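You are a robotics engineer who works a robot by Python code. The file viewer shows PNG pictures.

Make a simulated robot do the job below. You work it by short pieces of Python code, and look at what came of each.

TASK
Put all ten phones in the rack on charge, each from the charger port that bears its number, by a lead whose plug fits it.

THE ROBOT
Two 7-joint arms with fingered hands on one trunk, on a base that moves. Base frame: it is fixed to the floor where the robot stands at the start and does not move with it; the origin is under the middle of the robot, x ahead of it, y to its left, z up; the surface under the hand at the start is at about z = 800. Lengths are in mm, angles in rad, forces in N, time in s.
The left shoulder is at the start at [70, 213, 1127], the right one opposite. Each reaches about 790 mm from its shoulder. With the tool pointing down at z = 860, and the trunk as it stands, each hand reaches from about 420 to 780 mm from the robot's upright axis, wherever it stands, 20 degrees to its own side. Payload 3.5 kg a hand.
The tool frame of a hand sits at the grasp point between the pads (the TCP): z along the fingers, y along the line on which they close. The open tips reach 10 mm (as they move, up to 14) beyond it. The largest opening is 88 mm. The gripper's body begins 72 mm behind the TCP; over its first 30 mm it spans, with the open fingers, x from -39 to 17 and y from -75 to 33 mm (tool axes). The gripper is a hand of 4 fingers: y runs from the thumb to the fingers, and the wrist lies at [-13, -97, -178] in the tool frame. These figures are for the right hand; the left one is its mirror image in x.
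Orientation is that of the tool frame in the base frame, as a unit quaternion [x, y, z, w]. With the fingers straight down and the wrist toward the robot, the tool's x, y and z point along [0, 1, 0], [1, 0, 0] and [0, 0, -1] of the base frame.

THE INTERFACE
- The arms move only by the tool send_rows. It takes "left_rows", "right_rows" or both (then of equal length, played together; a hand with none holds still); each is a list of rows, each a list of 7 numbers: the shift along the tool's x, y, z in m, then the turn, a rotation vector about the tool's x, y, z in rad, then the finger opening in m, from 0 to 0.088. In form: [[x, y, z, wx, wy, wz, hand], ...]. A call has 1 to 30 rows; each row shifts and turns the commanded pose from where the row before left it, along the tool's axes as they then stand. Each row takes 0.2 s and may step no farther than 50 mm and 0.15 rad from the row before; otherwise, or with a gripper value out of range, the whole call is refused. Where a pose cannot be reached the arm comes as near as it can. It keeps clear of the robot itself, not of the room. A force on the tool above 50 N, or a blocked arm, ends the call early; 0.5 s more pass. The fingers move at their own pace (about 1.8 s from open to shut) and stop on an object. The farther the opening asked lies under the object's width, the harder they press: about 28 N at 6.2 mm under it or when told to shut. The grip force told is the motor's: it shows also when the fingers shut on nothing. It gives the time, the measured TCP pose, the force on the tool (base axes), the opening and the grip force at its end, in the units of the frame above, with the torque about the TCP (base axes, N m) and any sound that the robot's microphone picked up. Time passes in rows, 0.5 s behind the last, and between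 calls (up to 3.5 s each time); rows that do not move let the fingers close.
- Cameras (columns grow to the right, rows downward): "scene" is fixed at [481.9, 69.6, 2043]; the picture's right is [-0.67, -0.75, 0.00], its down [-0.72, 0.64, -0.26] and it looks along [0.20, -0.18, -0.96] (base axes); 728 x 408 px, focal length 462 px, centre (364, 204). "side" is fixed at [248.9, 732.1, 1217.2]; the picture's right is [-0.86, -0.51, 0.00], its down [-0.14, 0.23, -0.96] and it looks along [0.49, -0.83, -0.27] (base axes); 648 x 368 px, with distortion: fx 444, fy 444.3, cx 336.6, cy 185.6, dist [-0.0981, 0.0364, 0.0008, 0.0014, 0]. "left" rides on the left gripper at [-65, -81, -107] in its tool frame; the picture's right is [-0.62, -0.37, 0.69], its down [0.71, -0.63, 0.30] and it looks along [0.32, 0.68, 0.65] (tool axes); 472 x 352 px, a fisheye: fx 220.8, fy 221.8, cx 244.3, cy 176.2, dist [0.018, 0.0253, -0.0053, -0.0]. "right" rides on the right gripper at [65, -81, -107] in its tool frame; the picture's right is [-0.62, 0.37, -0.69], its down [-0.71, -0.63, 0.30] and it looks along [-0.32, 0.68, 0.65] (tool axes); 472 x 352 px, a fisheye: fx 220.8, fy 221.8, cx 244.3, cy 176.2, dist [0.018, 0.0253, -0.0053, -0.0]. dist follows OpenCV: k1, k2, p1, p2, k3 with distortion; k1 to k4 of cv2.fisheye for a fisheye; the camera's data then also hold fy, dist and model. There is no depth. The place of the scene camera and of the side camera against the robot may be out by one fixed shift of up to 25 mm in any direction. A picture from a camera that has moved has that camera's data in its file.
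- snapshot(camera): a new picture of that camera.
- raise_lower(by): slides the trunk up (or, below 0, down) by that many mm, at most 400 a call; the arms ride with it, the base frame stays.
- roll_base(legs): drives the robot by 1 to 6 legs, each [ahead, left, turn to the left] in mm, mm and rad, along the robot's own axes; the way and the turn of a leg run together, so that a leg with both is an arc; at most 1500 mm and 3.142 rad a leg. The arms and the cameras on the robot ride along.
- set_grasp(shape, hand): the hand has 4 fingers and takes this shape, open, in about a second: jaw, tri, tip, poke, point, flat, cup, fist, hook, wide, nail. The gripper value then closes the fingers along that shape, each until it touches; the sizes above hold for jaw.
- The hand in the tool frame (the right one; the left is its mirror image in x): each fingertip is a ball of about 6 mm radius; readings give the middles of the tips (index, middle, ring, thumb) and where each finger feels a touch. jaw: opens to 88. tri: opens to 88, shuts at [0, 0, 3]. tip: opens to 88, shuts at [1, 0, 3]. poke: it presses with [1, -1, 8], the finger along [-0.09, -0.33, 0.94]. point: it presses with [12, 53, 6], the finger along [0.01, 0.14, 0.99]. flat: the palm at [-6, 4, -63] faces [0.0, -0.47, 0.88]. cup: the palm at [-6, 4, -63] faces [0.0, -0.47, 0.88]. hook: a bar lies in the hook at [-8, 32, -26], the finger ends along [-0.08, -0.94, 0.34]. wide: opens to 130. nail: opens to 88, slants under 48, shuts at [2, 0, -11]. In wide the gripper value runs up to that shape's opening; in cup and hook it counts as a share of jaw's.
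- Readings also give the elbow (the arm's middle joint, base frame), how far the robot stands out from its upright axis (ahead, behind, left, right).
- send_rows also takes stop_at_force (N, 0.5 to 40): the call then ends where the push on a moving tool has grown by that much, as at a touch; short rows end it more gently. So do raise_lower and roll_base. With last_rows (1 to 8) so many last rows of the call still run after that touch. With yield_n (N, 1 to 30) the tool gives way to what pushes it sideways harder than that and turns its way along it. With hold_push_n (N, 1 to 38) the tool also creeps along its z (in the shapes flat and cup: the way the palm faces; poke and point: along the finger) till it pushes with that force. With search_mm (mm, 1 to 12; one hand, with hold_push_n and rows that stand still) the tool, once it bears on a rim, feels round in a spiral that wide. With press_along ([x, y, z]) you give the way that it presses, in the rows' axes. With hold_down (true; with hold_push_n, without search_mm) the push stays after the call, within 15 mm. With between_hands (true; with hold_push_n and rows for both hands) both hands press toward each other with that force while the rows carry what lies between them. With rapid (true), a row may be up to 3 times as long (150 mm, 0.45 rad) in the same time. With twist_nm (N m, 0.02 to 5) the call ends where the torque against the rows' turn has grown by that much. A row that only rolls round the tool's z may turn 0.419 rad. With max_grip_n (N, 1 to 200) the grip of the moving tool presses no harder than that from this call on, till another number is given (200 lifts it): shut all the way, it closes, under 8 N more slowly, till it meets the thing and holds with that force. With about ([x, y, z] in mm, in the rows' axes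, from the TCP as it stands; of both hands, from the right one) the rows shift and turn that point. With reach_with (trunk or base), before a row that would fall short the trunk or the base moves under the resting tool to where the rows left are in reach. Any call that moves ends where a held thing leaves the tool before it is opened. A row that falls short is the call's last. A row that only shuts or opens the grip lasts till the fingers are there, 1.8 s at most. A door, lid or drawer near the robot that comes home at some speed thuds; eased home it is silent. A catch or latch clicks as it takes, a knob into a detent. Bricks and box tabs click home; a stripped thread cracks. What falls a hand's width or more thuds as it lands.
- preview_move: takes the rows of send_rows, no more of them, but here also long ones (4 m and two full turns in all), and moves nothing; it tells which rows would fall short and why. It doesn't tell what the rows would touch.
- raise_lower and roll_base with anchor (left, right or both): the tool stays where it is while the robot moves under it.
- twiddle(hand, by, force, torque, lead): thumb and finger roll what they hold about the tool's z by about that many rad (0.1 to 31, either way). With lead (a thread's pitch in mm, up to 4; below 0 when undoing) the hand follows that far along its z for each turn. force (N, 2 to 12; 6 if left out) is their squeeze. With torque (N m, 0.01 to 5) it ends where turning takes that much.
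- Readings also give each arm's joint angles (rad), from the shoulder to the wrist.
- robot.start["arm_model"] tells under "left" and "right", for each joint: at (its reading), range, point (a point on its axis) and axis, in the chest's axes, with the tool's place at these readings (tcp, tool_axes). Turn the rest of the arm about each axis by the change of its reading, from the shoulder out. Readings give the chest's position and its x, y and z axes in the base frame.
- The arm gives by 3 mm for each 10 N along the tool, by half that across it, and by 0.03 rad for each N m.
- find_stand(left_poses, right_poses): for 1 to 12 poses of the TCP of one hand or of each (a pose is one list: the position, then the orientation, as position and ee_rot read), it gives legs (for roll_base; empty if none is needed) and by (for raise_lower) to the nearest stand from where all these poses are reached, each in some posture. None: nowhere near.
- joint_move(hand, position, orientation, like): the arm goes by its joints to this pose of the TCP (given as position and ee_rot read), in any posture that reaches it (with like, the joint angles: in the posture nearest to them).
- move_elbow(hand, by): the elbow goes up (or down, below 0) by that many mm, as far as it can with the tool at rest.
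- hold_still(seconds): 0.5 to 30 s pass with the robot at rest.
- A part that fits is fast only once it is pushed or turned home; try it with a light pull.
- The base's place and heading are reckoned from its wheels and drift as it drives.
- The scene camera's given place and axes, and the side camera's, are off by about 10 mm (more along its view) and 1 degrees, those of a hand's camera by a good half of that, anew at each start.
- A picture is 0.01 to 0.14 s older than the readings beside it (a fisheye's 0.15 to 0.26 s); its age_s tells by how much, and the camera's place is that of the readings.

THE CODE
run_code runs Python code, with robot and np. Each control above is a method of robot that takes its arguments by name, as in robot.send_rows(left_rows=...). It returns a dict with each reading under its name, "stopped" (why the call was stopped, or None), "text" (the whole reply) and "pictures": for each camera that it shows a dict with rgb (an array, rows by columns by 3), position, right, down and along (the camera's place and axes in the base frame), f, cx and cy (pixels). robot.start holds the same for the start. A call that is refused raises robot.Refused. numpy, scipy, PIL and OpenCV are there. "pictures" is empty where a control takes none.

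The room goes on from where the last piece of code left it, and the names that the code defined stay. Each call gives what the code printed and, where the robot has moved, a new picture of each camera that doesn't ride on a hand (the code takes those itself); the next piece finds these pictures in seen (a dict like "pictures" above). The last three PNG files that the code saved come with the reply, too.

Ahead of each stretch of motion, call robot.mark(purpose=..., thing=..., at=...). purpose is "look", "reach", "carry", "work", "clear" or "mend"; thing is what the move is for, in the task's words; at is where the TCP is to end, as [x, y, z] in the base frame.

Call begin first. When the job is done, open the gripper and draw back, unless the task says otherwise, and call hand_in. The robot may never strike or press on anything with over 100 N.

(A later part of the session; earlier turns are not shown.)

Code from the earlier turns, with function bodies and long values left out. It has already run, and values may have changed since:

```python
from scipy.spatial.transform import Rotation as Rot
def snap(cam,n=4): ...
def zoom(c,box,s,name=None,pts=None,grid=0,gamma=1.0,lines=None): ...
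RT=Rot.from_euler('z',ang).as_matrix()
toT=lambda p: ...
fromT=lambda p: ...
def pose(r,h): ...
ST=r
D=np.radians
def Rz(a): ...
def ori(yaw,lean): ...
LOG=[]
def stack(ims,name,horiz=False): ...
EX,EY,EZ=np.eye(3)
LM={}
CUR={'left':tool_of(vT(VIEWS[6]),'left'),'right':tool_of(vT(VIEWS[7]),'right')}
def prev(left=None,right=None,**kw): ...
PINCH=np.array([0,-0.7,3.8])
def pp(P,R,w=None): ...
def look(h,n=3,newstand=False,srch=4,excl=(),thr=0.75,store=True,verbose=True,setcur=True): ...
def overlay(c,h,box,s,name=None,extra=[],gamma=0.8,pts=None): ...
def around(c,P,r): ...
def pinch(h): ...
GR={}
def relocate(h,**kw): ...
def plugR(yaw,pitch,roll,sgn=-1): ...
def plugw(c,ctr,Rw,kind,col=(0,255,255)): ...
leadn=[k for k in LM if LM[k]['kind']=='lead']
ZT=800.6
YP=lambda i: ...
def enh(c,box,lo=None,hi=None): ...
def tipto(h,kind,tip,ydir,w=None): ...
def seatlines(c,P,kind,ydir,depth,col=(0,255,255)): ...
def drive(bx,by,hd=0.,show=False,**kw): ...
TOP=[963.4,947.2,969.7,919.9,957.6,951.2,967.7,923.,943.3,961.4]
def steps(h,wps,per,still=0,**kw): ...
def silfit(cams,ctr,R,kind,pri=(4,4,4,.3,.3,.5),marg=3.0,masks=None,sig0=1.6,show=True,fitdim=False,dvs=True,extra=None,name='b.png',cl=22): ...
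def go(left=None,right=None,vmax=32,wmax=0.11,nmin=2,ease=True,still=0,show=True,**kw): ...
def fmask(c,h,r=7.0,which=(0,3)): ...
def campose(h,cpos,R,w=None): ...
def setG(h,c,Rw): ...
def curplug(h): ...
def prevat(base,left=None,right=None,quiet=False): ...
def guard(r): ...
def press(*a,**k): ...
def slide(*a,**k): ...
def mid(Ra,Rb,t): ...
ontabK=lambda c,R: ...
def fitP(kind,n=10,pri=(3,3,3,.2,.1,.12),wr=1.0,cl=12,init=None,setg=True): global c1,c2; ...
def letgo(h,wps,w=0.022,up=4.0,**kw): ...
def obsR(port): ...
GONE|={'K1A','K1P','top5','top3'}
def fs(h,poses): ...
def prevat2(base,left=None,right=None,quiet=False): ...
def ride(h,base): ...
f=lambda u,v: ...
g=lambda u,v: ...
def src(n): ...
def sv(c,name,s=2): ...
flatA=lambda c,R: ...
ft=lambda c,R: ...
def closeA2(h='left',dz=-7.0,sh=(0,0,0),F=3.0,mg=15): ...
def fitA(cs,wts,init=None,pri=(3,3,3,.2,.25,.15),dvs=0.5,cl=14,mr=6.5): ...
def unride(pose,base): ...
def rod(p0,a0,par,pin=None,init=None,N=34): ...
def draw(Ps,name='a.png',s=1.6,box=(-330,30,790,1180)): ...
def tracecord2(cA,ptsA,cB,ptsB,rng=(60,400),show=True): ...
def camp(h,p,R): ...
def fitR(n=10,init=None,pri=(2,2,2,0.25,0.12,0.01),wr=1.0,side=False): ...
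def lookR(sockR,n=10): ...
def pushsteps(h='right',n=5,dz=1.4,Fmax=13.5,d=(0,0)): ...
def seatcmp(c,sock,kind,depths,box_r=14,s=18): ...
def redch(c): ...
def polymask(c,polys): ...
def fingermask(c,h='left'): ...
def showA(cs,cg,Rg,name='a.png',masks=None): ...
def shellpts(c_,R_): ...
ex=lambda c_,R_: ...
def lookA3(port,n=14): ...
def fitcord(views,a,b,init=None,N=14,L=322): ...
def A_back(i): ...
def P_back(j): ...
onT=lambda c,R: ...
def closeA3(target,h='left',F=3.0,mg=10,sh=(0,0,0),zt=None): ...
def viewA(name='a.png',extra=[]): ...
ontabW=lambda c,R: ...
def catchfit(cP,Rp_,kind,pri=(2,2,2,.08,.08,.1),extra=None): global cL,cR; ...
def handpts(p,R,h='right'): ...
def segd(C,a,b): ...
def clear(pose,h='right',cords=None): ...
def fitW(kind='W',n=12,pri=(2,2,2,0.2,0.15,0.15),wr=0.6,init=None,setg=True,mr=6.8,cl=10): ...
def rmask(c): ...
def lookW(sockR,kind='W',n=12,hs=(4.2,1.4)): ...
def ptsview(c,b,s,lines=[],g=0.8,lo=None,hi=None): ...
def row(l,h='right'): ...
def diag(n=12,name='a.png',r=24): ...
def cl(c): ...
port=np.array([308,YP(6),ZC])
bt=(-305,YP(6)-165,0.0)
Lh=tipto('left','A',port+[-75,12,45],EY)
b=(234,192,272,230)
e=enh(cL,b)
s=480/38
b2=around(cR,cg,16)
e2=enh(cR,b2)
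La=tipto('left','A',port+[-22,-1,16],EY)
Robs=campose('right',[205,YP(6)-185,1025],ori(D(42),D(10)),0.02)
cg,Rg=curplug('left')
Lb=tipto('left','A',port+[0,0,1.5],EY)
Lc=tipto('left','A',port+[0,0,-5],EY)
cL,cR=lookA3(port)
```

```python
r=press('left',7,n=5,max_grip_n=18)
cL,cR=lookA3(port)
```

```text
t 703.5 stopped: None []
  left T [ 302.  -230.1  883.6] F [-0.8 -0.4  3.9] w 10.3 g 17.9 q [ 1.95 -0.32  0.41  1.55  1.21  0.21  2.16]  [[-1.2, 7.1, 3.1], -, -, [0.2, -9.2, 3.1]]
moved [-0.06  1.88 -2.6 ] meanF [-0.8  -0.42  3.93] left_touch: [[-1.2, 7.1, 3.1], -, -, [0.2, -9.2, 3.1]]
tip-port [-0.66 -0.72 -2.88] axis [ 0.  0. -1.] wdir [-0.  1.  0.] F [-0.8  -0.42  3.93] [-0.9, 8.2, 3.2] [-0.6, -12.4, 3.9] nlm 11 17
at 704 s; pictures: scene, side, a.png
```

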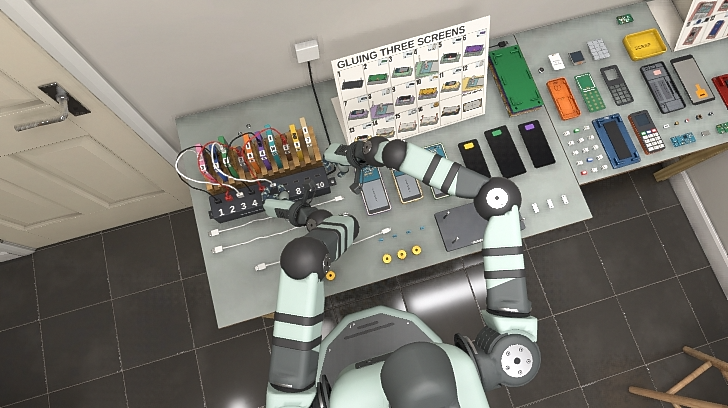

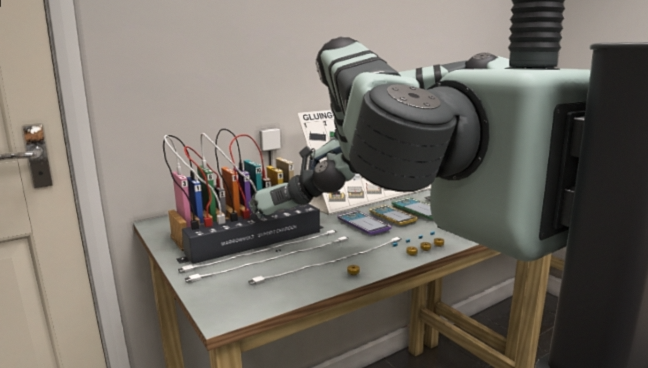

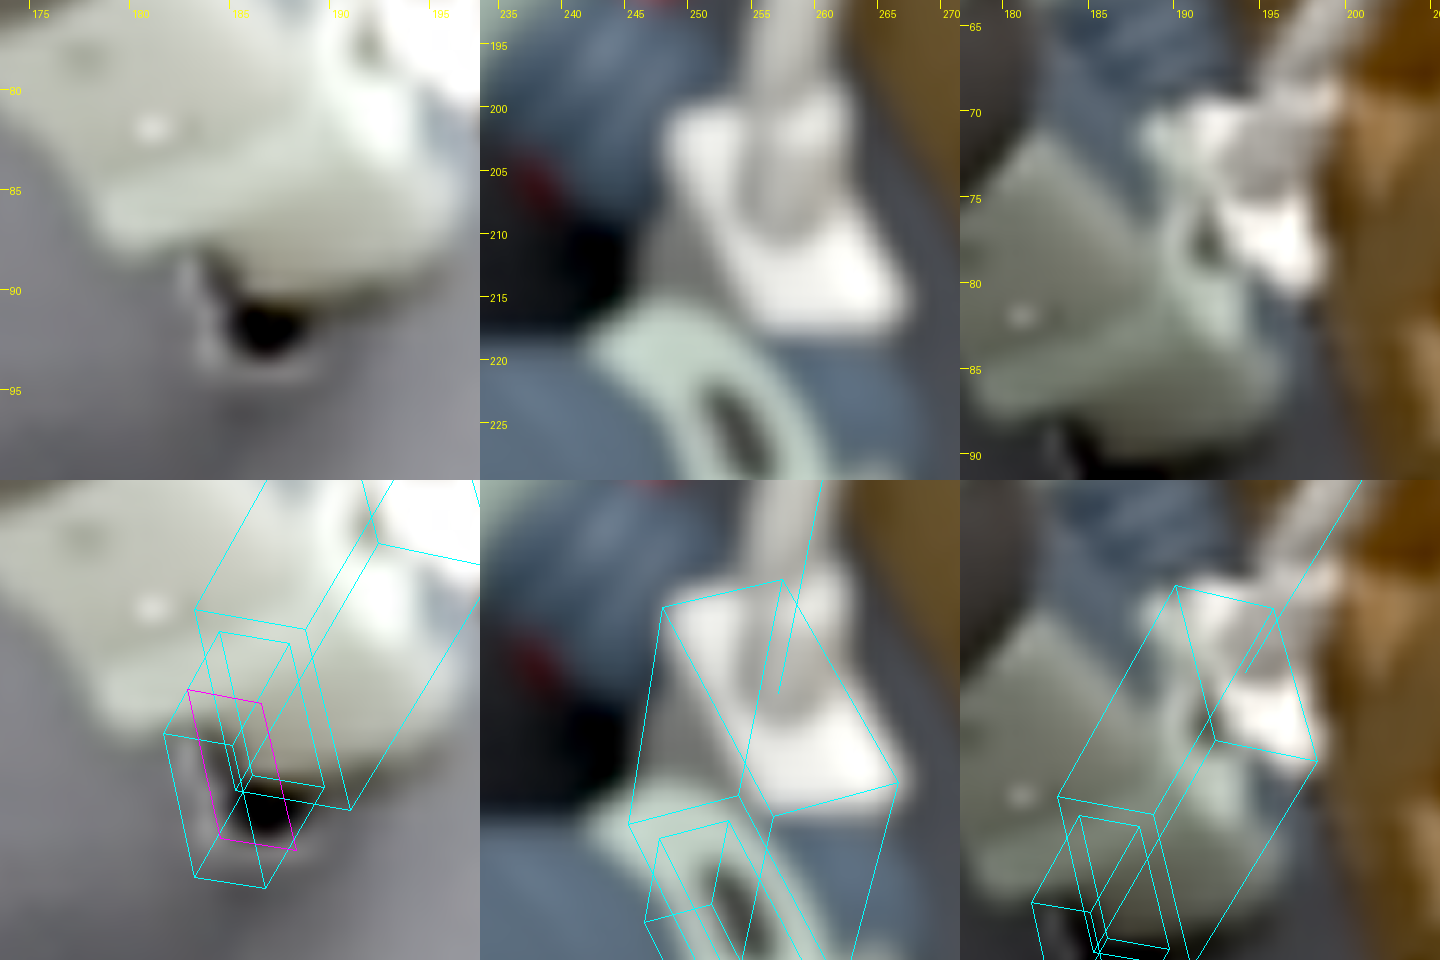

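```python
r=slide('left',11,[0.3,0.6,0],n=2,still=3,max_grip_n=26)
print([l for l in r['text'].split('\n') if 'heard' in l])
r=press('left',16,n=9)
print([l for l in r['text'].split('\n') if 'heard' in l])
cL,cR=lookA3(port)
```

```text
t 704.8 stopped: None []
  left T [ 301.2 -231.7  881.5] F [-1.9 -0.2  9.6] w 8.8 g 26.1 q [ 1.94 -0.32  0.4   1.54  1.21  0.21  2.16]  [[-0.5, 7.5, 3.1], -, -, [-1.3, -8.2, 2.6]]
moved [-0.83 -1.66 -2.1 ] meanF [-1.91 -0.2   9.59]
[]
t 706.7 stopped: None ['heard: snap']
  left T [ 302.6 -229.   875.9] F [-1.7 -1.4 12.2] w 8.9 g 25.9 q [ 1.92 -0.33  0.39  1.52  1.21  0.22  2.17]  [[-0.9, 7.4, 2.8], -, -, [-1.0, -8.9, 1.5]]
moved [ 1.4   2.74 -5.6 ] meanF [-1.73 -1.4  12.19] left_touch: [[-0.9, 7.4, 2.8], -, -, [-1.0, -8.9, 1.5]]
['heard: snap']
tip-port [ -0.47   0.1  -10.95] axis [ 0.01  0.   -1.  ] wdir [-0.  1.  0.] F [-1.73 -1.4  12.19] [-0.9, 8.2, 3.2] [-0.5, -12.6, 1.7] nlm 10 14
at 707 s; pictures: scene, side, a.png
```

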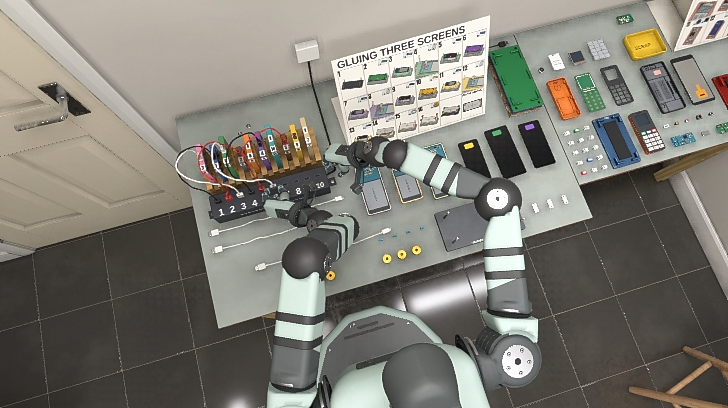

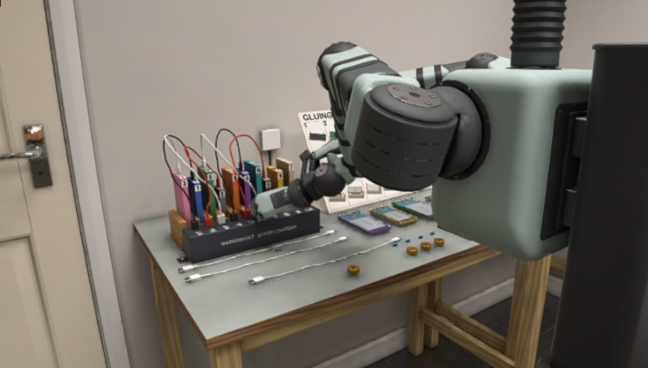

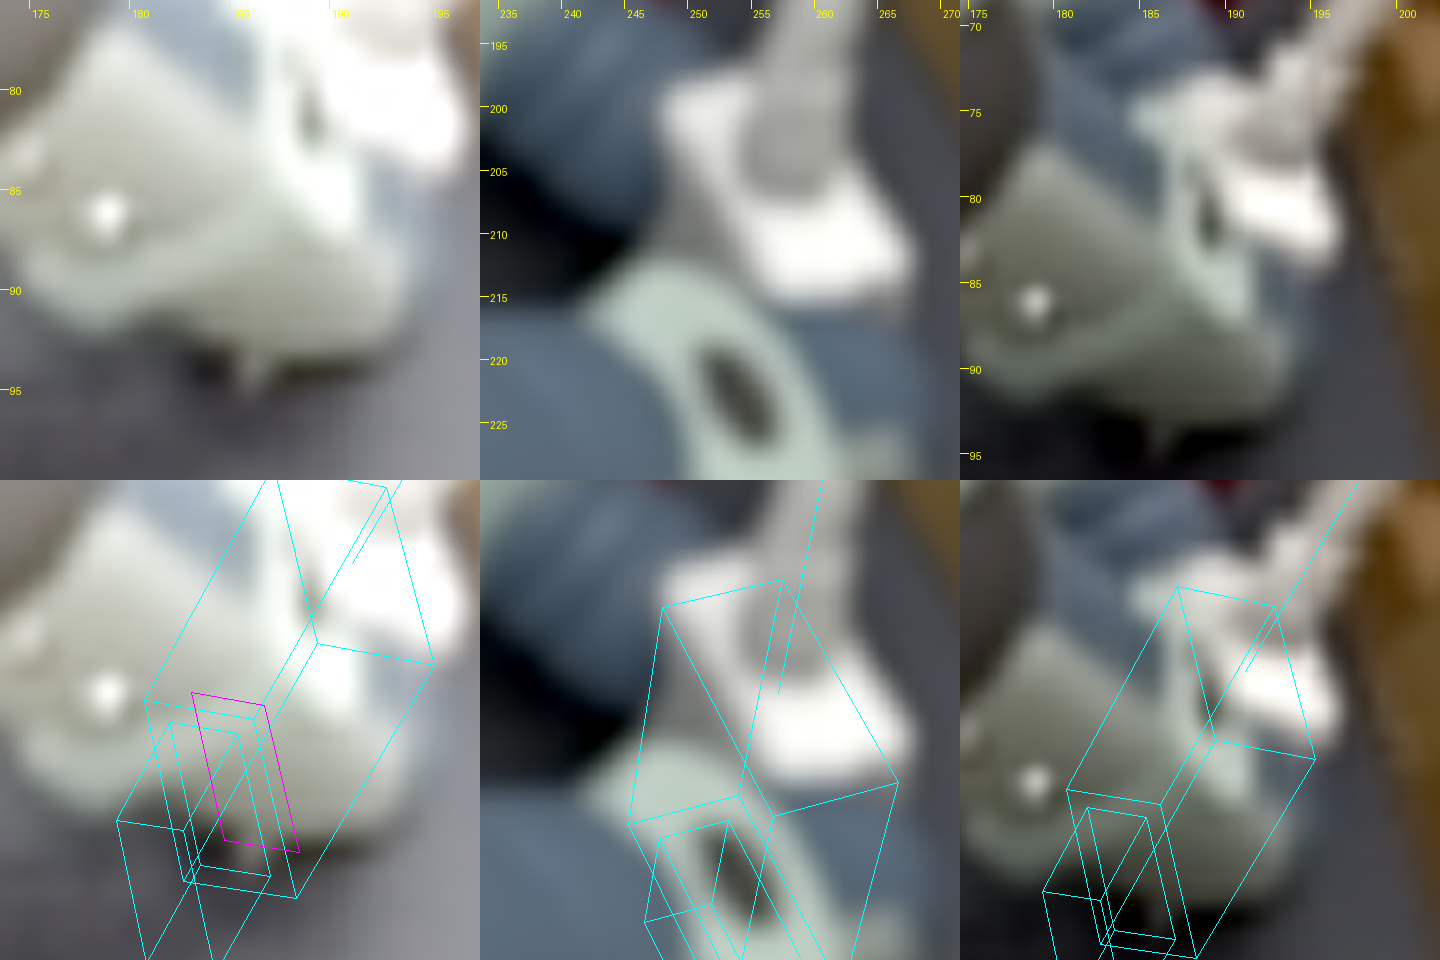

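```python
b=around(cR,port+[0,0,14],14);e=enh(cR,b)
stack([zoom(e,b,16,gamma=0.8,lines=seatlines(cR,port,'A',EY,d)) for d in(8.5,7)],'a.png',True)
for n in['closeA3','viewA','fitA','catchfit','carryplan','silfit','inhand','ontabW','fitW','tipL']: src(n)
for l in LOG:
    if 615<l['t']<668:
        o=[]
        for h in('left','right'):
            p,R=pose(l,h);o.append((toT(p).round(),Rot.from_matrix(RT.T@R@ori(0,0).T).as_euler('ZXY',degrees=True).round(),l[h+'_width'],l[h+'_grip_force']))
        print(l['t'],np.round(l['robot x, y, heading'],2),o)
print({k:v['X'].round(1) for k,v in LM.items() if v['kind']=='lead'})
```

```text
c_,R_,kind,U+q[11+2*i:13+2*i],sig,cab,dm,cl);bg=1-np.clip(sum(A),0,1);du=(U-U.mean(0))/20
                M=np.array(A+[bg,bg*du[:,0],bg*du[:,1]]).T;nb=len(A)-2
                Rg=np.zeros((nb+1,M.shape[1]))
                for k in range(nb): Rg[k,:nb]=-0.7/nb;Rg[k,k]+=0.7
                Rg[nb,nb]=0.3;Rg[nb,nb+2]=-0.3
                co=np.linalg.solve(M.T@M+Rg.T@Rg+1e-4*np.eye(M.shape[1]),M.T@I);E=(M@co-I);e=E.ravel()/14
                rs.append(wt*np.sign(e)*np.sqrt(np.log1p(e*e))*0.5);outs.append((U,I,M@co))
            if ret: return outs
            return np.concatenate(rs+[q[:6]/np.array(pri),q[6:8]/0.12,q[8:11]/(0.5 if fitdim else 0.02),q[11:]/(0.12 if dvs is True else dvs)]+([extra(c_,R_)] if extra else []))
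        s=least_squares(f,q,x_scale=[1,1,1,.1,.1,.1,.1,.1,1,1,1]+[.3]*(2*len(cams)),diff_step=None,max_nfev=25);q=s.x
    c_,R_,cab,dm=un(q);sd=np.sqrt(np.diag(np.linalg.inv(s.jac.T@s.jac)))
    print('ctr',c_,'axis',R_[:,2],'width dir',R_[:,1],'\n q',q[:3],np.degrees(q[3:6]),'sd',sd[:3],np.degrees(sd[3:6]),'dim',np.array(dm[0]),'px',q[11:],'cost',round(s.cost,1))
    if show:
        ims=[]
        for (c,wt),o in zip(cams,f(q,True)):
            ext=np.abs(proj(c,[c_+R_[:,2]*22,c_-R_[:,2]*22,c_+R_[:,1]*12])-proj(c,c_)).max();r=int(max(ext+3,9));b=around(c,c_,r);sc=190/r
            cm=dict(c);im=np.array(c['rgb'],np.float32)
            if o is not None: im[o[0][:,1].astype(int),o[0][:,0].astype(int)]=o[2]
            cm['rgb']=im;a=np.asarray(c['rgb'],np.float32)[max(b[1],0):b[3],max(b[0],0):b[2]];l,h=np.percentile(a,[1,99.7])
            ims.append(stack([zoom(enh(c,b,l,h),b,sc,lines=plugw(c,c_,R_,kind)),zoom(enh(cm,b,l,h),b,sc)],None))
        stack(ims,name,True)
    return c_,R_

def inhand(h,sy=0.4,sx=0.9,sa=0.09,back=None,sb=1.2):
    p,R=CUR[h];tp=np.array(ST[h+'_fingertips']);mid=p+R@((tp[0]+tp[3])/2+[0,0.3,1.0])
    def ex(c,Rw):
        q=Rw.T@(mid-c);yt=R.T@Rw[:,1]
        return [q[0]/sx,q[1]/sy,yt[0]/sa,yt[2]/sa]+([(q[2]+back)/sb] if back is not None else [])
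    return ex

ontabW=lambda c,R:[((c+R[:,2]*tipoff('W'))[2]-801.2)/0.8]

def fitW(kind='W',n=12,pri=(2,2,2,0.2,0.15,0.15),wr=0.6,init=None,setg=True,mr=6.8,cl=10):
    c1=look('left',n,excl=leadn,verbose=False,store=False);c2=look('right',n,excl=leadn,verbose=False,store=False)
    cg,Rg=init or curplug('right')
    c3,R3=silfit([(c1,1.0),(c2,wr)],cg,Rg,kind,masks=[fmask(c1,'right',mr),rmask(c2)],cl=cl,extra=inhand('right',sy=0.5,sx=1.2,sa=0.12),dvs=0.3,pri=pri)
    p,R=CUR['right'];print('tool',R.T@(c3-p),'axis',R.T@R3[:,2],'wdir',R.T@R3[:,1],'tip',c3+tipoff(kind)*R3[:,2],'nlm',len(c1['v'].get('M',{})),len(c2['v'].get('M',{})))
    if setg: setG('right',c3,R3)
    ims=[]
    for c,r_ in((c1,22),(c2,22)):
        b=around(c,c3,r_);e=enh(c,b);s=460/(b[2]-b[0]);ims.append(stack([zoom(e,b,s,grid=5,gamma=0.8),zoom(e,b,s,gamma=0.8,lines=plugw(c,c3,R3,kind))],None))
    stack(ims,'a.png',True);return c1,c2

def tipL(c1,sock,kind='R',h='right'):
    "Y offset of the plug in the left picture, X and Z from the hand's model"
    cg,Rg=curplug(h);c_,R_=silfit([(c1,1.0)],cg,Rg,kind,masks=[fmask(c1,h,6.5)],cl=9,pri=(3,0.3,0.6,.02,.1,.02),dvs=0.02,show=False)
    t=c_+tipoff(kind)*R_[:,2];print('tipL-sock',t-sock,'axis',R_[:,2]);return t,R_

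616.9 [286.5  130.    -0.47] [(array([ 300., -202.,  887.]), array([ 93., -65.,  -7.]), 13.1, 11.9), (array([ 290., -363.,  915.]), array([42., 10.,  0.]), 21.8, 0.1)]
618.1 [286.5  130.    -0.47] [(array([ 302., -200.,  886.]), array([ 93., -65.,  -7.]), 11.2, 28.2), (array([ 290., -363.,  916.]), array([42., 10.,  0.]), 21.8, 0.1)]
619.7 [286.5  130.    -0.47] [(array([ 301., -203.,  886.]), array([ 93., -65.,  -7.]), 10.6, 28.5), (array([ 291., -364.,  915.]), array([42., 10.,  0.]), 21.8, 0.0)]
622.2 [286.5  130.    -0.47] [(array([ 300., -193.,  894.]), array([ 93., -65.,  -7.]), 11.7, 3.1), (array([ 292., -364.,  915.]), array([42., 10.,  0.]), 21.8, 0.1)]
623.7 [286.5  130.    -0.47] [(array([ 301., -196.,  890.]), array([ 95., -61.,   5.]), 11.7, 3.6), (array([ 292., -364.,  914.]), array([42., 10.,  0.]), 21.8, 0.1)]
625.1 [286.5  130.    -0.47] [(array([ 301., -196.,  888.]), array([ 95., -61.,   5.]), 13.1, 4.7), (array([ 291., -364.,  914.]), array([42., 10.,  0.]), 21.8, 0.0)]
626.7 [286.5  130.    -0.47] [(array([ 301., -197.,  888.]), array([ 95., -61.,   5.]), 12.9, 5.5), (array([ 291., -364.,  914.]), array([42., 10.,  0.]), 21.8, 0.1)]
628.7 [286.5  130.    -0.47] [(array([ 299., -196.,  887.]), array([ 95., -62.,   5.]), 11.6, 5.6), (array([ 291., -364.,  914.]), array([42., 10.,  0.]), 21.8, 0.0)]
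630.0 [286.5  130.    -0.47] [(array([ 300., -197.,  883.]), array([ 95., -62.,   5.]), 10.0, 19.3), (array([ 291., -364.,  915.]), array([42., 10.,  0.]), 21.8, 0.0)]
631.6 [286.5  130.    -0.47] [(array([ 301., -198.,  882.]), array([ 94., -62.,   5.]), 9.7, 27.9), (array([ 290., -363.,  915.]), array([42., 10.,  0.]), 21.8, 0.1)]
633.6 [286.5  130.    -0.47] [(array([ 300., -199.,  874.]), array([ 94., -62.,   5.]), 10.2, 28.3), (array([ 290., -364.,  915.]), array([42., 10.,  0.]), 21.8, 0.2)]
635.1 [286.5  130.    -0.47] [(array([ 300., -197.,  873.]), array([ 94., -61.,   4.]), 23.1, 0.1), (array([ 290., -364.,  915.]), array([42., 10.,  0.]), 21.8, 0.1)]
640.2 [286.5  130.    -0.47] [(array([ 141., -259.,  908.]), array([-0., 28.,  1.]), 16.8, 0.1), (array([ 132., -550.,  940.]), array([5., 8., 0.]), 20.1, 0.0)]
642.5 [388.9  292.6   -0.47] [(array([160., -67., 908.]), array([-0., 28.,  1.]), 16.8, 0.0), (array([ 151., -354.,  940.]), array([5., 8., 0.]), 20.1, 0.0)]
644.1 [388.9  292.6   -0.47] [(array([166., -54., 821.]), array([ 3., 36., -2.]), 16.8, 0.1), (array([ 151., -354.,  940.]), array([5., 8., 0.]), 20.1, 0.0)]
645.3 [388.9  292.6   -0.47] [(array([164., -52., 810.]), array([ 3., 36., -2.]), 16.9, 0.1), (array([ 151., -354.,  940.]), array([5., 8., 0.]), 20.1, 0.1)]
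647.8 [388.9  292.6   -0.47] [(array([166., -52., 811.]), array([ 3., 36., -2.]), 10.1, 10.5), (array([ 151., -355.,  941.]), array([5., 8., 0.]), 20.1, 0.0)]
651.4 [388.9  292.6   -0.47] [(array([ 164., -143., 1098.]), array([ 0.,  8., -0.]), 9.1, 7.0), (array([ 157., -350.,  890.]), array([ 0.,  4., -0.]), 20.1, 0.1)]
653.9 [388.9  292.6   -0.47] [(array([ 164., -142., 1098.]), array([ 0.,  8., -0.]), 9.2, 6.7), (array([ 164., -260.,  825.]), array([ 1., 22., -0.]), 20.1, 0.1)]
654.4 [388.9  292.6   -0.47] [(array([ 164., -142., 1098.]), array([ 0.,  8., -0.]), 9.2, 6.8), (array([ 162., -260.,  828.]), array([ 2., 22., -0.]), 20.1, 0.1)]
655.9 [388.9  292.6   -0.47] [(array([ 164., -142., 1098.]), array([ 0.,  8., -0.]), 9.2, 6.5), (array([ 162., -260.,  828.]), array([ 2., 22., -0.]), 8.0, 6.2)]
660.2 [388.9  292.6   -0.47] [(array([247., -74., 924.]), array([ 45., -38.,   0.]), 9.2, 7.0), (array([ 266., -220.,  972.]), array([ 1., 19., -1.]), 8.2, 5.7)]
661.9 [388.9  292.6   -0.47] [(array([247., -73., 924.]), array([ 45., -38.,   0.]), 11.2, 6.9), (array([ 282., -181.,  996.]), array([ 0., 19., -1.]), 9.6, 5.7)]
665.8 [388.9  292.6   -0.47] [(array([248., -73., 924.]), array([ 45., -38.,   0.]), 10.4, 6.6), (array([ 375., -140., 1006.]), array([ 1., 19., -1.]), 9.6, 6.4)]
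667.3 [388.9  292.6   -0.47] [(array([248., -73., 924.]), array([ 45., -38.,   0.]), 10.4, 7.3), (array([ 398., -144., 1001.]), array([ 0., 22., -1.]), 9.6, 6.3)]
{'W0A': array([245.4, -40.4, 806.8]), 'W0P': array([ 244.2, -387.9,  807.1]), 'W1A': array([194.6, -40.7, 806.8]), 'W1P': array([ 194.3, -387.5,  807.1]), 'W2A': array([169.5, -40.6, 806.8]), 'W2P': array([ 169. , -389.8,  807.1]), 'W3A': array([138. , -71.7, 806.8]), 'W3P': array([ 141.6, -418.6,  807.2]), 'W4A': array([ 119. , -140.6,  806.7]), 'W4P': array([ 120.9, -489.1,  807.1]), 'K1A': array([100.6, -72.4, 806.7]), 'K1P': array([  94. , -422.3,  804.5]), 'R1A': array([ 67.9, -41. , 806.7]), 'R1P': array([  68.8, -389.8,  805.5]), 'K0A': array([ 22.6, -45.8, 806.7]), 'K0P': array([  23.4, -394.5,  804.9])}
at 707 s; pictures: a.png
```

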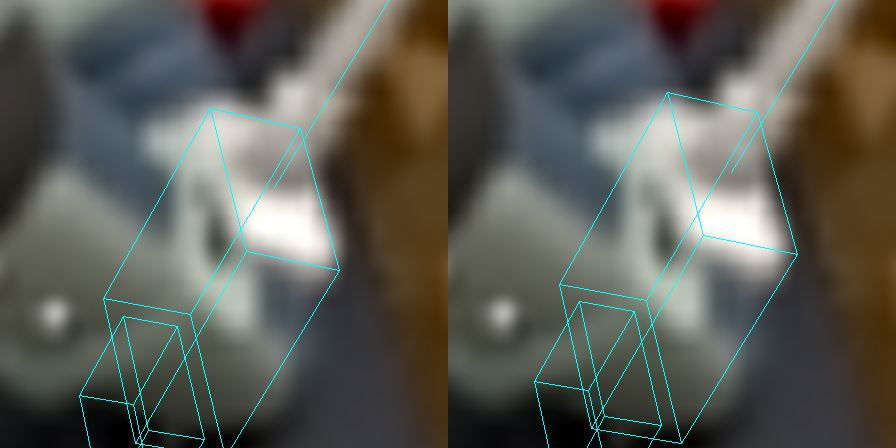

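```python
GONE|={'W2A','W2P'}
bt=(-288,-226,0.0)
p,R=CUR['left'];z=R[:,2]
A1=np.array([194.5,-41.0,ZT])
Lw=unride(pp(A1+[-6,-24,100],ori(0,D(28)),0.018),bt);Rw_=unride(pp([180,-358,935],ori(D(5),D(8)),0.021),bt)
wl=[(p-z*22+[0,0,1],R,0.016),(p-z*55+[0,0,4],mid(R,Lw[1],0.08),0.018),(np.array([205,-222,925.]),mid(R,Lw[1],0.55),0.018),Lw]
pr,Rr=CUR['right']
wr=[(pr+[-8,-12,12],Rr,0.021),(pr+[-30,-40,25],mid(Rr,Rw_[1],0.3),0.021),(0.3*pr+0.7*Rw_[0]+[0,0,12],mid(Rr,Rw_[1],0.7),0.021),Rw_]
print(Lw[0],Rw_[0]);r=prev(left=wl,right=wr)
sock8=np.array([400,YP(5),TOP[4]])
print(prevat(bt[:2],left=[pp(A1+[0,-5,100],ori(0,D(30))),pp(A1+[0,-5,6],ori(0,D(36))),pp([188,-140,1096],ori(0,D(8))),campose('left',[180,sock8[1]+20,1040],ori(D(45),D(-38)))],right=[pp([180,-358,935],ori(0,D(8))),pp([188,-260,825],ori(0,D(22))),pp([290,-230,1000],ori(0,D(22))),pp(sock8+[0,0,14],ori(0,D(22)))]))
```

```text
[ 176.06 -235.63  903.96] [ 167.03 -527.3   938.76]
21 ['every row is in reach']
(-288, -226) 46 ['every row is in reach']
True
at 707 s; pictures: scene, side
```

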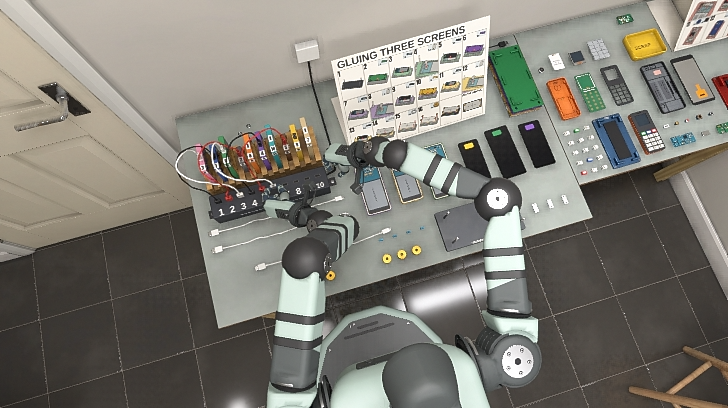

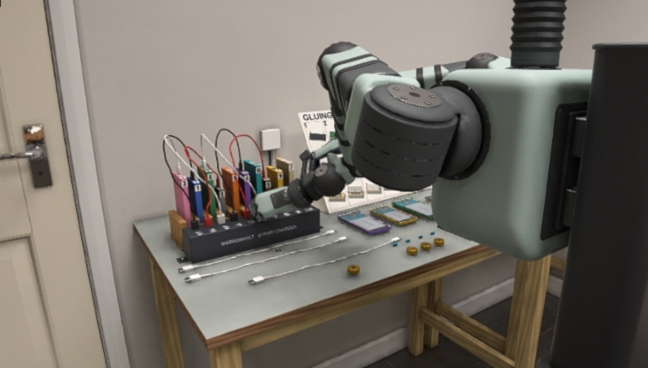

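```python
cLp,cRp=cL,cR
robot.mark(purpose='clear',thing='large white plug in port 6',at=fromT(Lw[0]).tolist())
r=letgo('left',wl,w=0.016,up=5.0,right=wr)
cLq=look('left',6,excl=leadn,store=False);cRq=look('right',6,excl=leadn,store=False);sSq=snap('scene',4);sDq=snap('side',4)
robot.mark(purpose='reach',thing='large plug of the next white lead',at=fromT(A1+[0,-5,16]).tolist())
r=drive(*bt)
cL=relocate('left');cR=look('right')
stack([zoom(cL,(0,0,472,352),1.5),zoom(cR,(0,0,472,352),1.5)],'b.png',True)
stack([zoom(cLq,(0,0,472,352),1.5),zoom(cRq,(0,0,472,352),1.5)],'a.png',True)
```

```text
t 707.9 stopped: None []
  left T [ 302.1 -229.5  873.6] F [ 0.  -0.1 -0.3] w 16.6 g 0.1 q [ 1.92 -0.3   0.42  1.52  1.23  0.23  2.15] 
t 712.6 stopped: None []
  left T [ 176.3 -237.   900.4] F [-0.5 -0.5 -0.2] w 17.9 g 0.0 q [ 2.37 -0.17  0.56  2.06  0.91  0.15  0.21] 
  right T [ 166.8 -530.3  939. ] F [ 0.  -0.9 -0.7] w 19.8 g 0.0 q [ 2.06  0.8   1.19  2.22  1.06  0.35 -0.24] 
left n 18 inl 17 med 0.29 dv [-0.87  1.59 -0.43] [-0.55 -4.03 -0.17] sd [0.29 0.38 0.34]
  pinch at [ 175.03 -233.34  896.95] was [ 175.36 -233.85  900.6 ] dR [-3.    8.62 -1.58]
right n 21 inl 20 med 0.17 dv [ 0.14  3.2  -0.3 ] [-0.76  1.42 -1.2 ] sd [0.36 0.32 0.32]
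  pinch at [ 167.54 -526.92  935.16] was [ 166.29 -526.83  935.  ] dR [ 1.2  -0.97  0.61]
drive: stopped None baseT [-290.2  -233.37    0.  ] []
left n 10 inl 8 med 0.1 dv [0.31 2.86 0.76] [ 0.9  -0.73  6.07] sd [0.41 0.78 0.39]
baseT [-289.56 -232.92    0.01]
  pinch at [188.07 -68.67 896.66] was [190.16 -73.34 897.38] dR [-1.68  0.25  3.84]
right n 29 inl 25 med 0.21 dv [-1.72  1.29  0.16] [ 1.45 -0.28 -4.45] sd [0.32 0.37 0.31]
  pinch at [ 181.68 -362.4   934.91] was [ 182.09 -364.04  937.58] dR [ 0.19  1.93 -3.77]
at 715 s; pictures: scene, side, b.png, a.png
```

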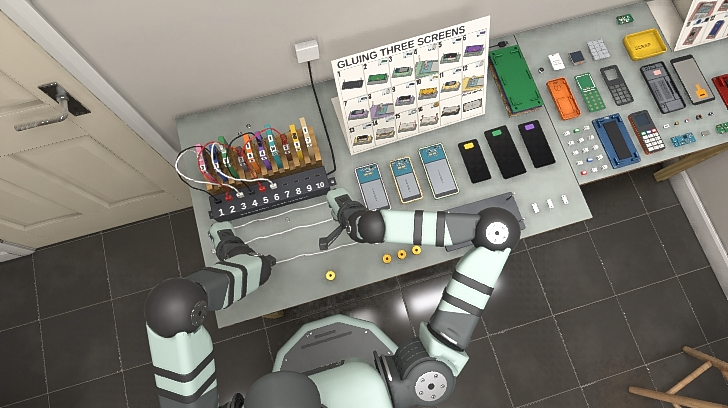

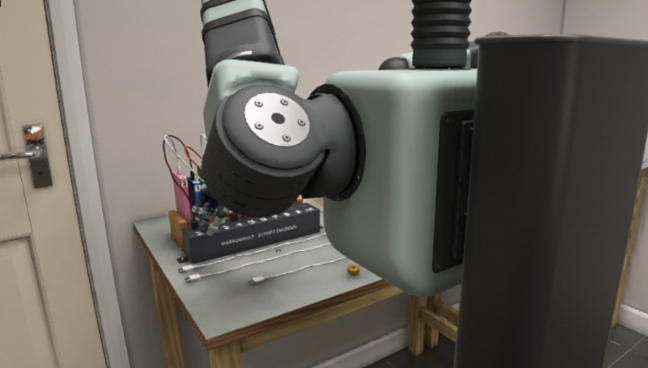

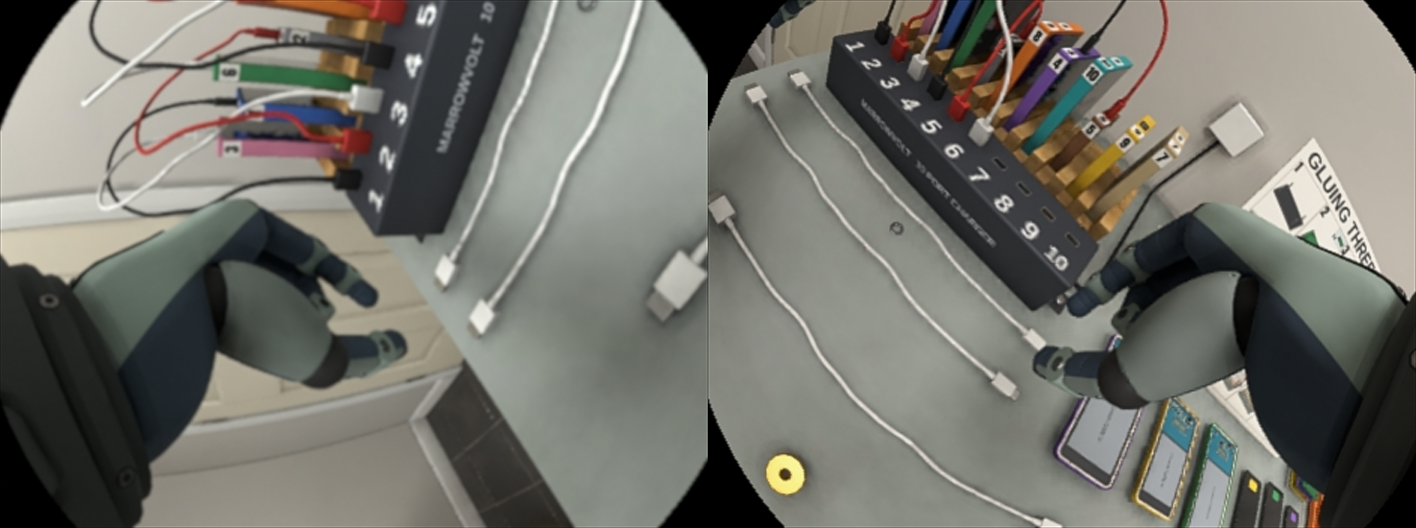

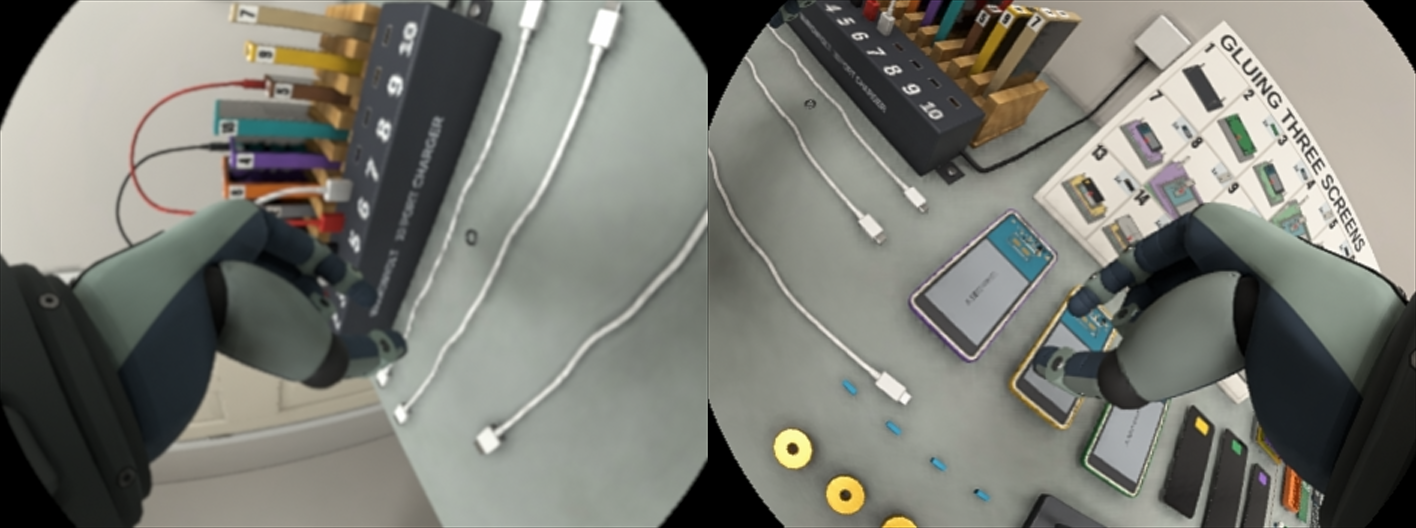

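```python
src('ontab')
cL=look('left',12,store=False,verbose=False)
cA,RA=silfit([(cL,1.0)],np.array([194.5,-41,ZT+3.6]),plugR(0,0,0,1),'A',extra=lambda c,R:[(c[2]-ZT-3.6)/0.1],pri=(3,3,3,.01,.01,.15) if False else (3,3,3,.15,.01,.01),cl=14,dvs=0.02)
print('yaw',np.degrees(np.arctan2(-RA[0,2],RA[1,2])))
```

```text
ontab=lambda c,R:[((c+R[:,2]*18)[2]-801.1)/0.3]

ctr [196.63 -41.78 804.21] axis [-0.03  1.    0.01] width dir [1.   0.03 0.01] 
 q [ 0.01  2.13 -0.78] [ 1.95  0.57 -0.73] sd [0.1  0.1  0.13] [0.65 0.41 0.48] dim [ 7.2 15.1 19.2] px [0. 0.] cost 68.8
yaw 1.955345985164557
at 715 s; pictures: b.png
```

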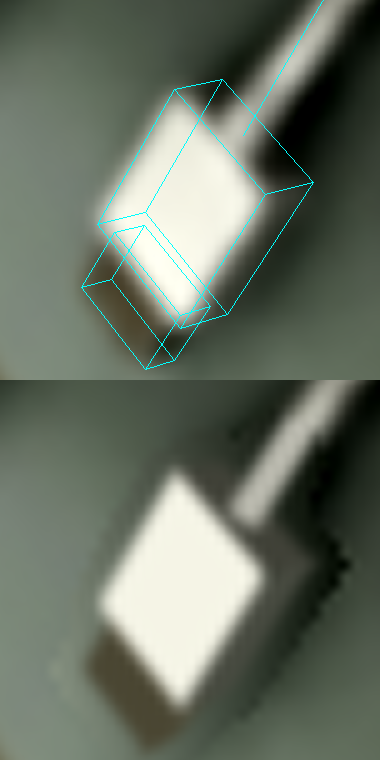

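```python
def pickR(yaw,th=36): return Rz(yaw)@Rot.from_euler('y',D(-1.5)).as_matrix()@ori(0,D(th))
RA_=pickR(D(1.5))
H=pp([195.5,-46.7,ZT+16],RA_,0.018)
robot.mark(purpose='reach',thing='large plug of the white lead for phone 8',at=fromT(H[0]).tolist())
r=go(left=[pp([194,-52,ZT+45],mid(CUR['left'][1],RA_,0.8),0.018),H],still=1)
def hoverA(c0,R0):
    global cL
    cL=look('left',12,store=False,verbose=True)
    c_,R_=silfit([(cL,1.0)],c0,R0,'A',extra=lambda c,R:[(c[2]-ZT-3.6)/0.1],pri=(3,3,3,.15,.01,.01),cl=14,dvs=0.02,masks=[fmask(cL,'left',6.8)])
    print('yaw',np.degrees(np.arctan2(-R_[0,2],R_[1,2])),'pinch',pinch('left'),ST['left_fingertips'][0],ST['left_fingertips'][3])
    b=around(cL,c_,34);stack([zoom(enh(cL,b),b,7,grid=10),overlay(enh(cL,b),'left',b,7,extra=plugw(cL,c_,R_,'A'))],'a.png',True);return c_,R_
cA2,RA2=hoverA(cA,RA)
```

```text
t 716.0 stopped: None []
  left T [195.9 -50.7 821.1] F [ 0.1 -0.5  0.8] w 17.9 g 0.2 q [ 1.99 -0.22  0.53  1.88  1.18  0.32  0.26] 
left n 5 inl 5 med 0.22 dv [ 1.32 -0.49  0.67] [-0.48 -0.79 -0.69] sd [0.59 0.38 0.34]
  pinch at [195.99 -48.07 817.61] was [195.5 -46.7 816.6] dR [ 0.1  -0.49 -1.37]
ctr [196.99 -41.92 804.21] axis [-0.17  0.99  0.02] width dir [0.99 0.17 0.03] 
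 q [-0.    0.35 -0.15] [ 7.56  0.52 -0.73] sd [0.1  0.19 0.27] [0.69 0.42 0.44] dim [ 7.2 15.1 19.2] px [ 0. -0.] cost 151.0
yaw 9.528404372308502 pinch [195.99 -48.07 817.61] [0.1, 15.2, 2.7] [0.7, -15.0, 1.9]
at 716 s; pictures: scene, side, b.png, a.png
```

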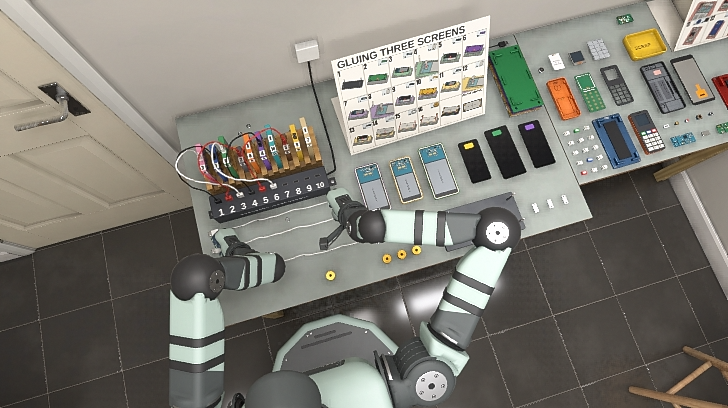

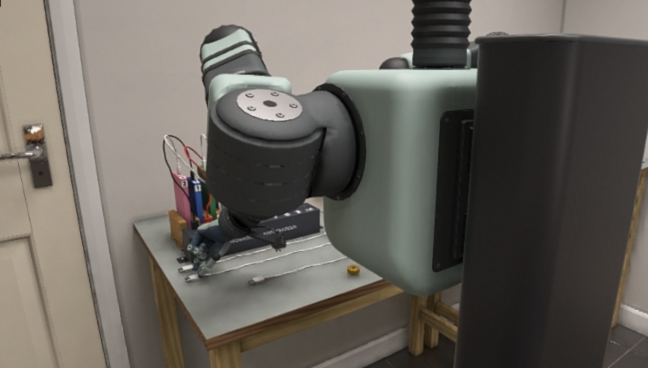

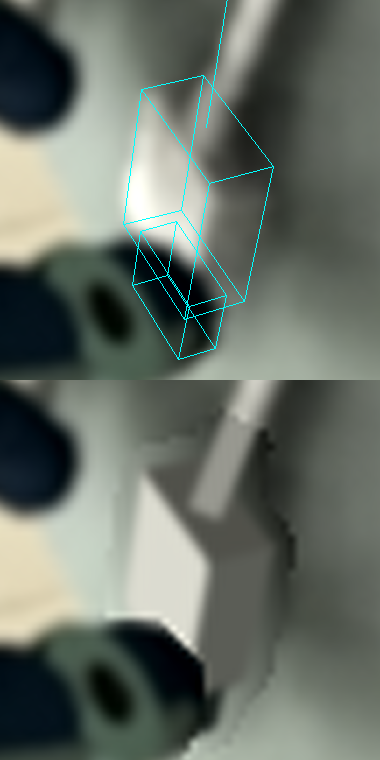

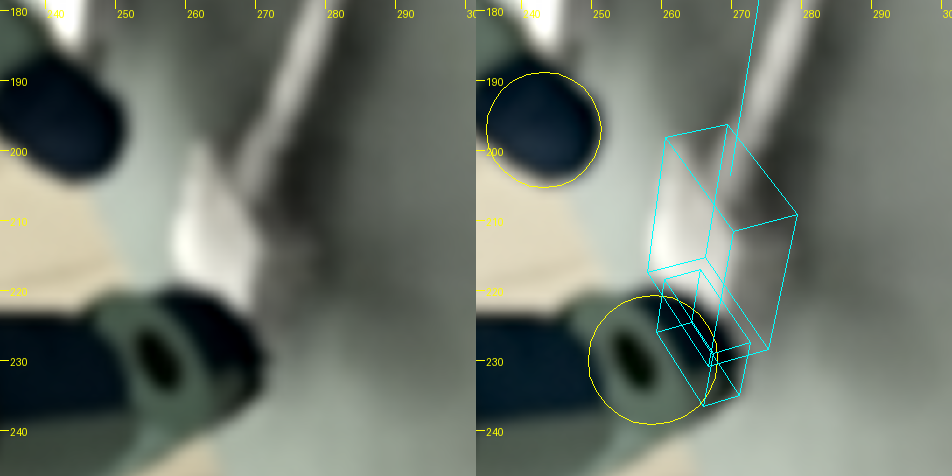

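```python
closeA3([196.3,-47.1])
GONE|={'W1A','W1P'}
GR['left']=(np.array([2.6,-0.6,7.8]),Rot.from_euler('y',D(54)).as_matrix())
viewA()
```

```text
t 717.1 stopped None [] cmd [  0.31   0.97 -10.71] read [  1.84  -0.51 -10.8 ] F [-0.51 -1.84  2.3 ] g 0.0 left_touch: [-, -, -, [-1.9, -17.9, 9.8]]
t 718.8 stopped: None []
  left T [197.  -49.3 809.7] F [-0.5 -1.   2.9] w 12.6 g 10.4 q [ 1.96 -0.22  0.51  1.85  1.17  0.34  0.26]  [[-0.6, 6.6, 4.2], -, -, [1.4, -10.0, 2.8]]
moved [-0.75  1.87 -0.6 ] [[-1.1, 10.0, 2.7], [7.3, -3.8, -43.1], [21.1, -5.9, -49.5], [1.0, -13.6, 1.7]]
at 719 s; pictures: scene, side, a.png
```

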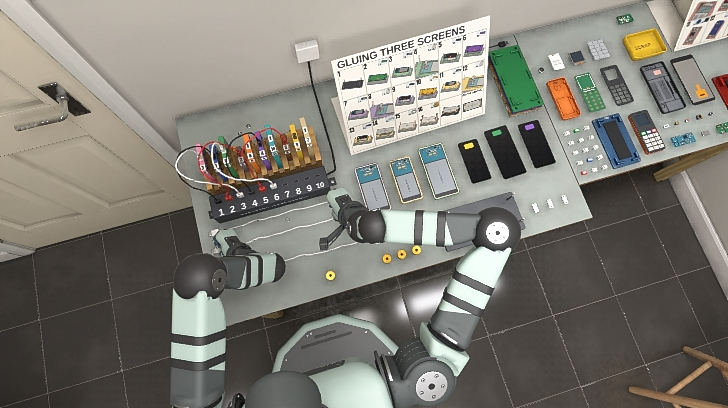

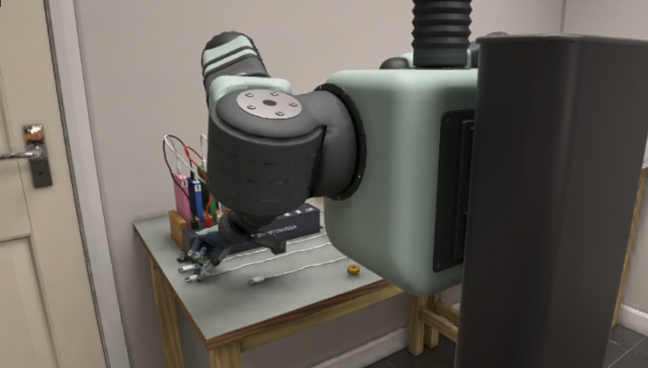

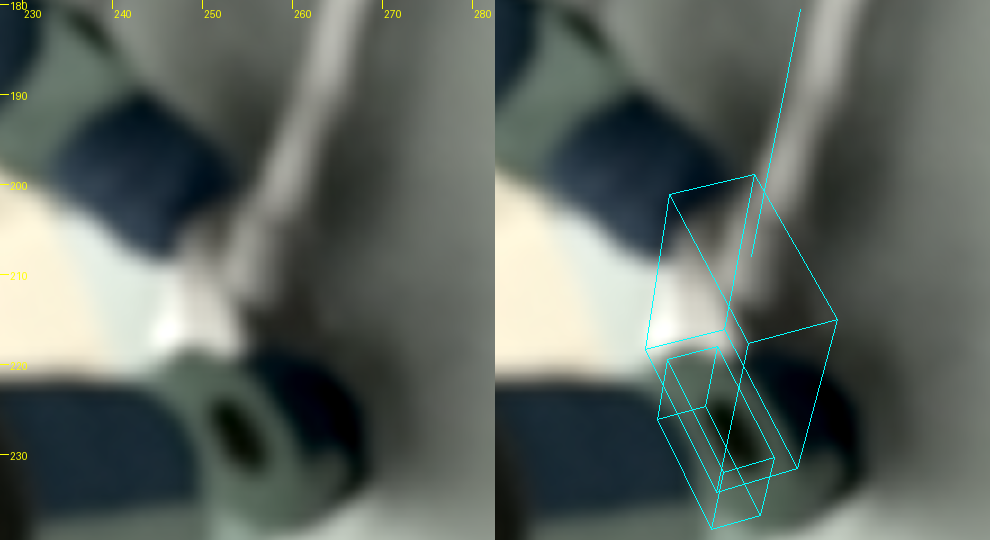

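```python
def liftplan(X,Y0,Y1=None,z1=1094):
    p=pinch('left');R=CUR['left'][1];R1=ori(0,D(8));Y1=Y0-96 if Y1 is None else Y1
    return [pp(p+[0,-2,22],R),pp([0.7*p[0]+0.3*X,Y0-28,925],mid(R,R1,0.35)),pp([0.2*p[0]+0.8*X,Y1+27,1035],mid(R,R1,0.8)),pp([X,Y1,z1],R1)]
wl=liftplan(187,-46)
wr=[pp([180,-350,886],ori(0,D(4)),0.021)]
robot.mark(purpose='carry',thing='white lead for phone 8',at=fromT(wl[-1][0]).tolist())
r=guard(go(left=wl,right=wr,vmax=28,max_grip_n=15,still=2))
cL=look('left',8,excl=leadn,store=False);cR=look('right',10,excl=leadn,store=False)
stack([zoom(cL,(0,0,472,352),1.5),zoom(cR,(0,0,472,352),1.5)],'b.png',True);viewA()
```

```text
t 722.0 stopped: None []
  left T [ 189.8 -144.2 1097.9] F [-0.1  0.1 -0.3] w 12.2 g 6.8 q [ 2.69  0.2   0.96  1.92  1.06 -0.27 -0.04]  [[-1.3, 6.3, 3.5], -, -, [-1.5, -10.1, 2.0]]
  right T [ 181.8 -351.7  891. ] F [ 0.2  0.4 -0.1] w 19.8 g 0.1 q [ 1.97  0.61  1.11  2.19  1.11  0.51 -0.04] 
left n 23 inl 21 med 0.23 dv [-0.25  0.22  0.61] [ 0.03  0.71 -4.13] sd [0.54 0.56 0.44]
  pinch at [ 187.99 -142.88 1093.62] was [ 187. -142. 1094.] dR [ 2.81 -0.83 -2.86]
right n 16 inl 16 med 0.17 dv [-1.09  0.83 -0.85] [-0.47 -0.66 -5.7 ] sd [0.29 0.39 0.34]
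  pinch at [ 179.57 -351.47  885.56] was [ 180. -350.  886.] dR [0.09 0.23 0.95]
at 722 s; pictures: scene, side, b.png, a.png
```

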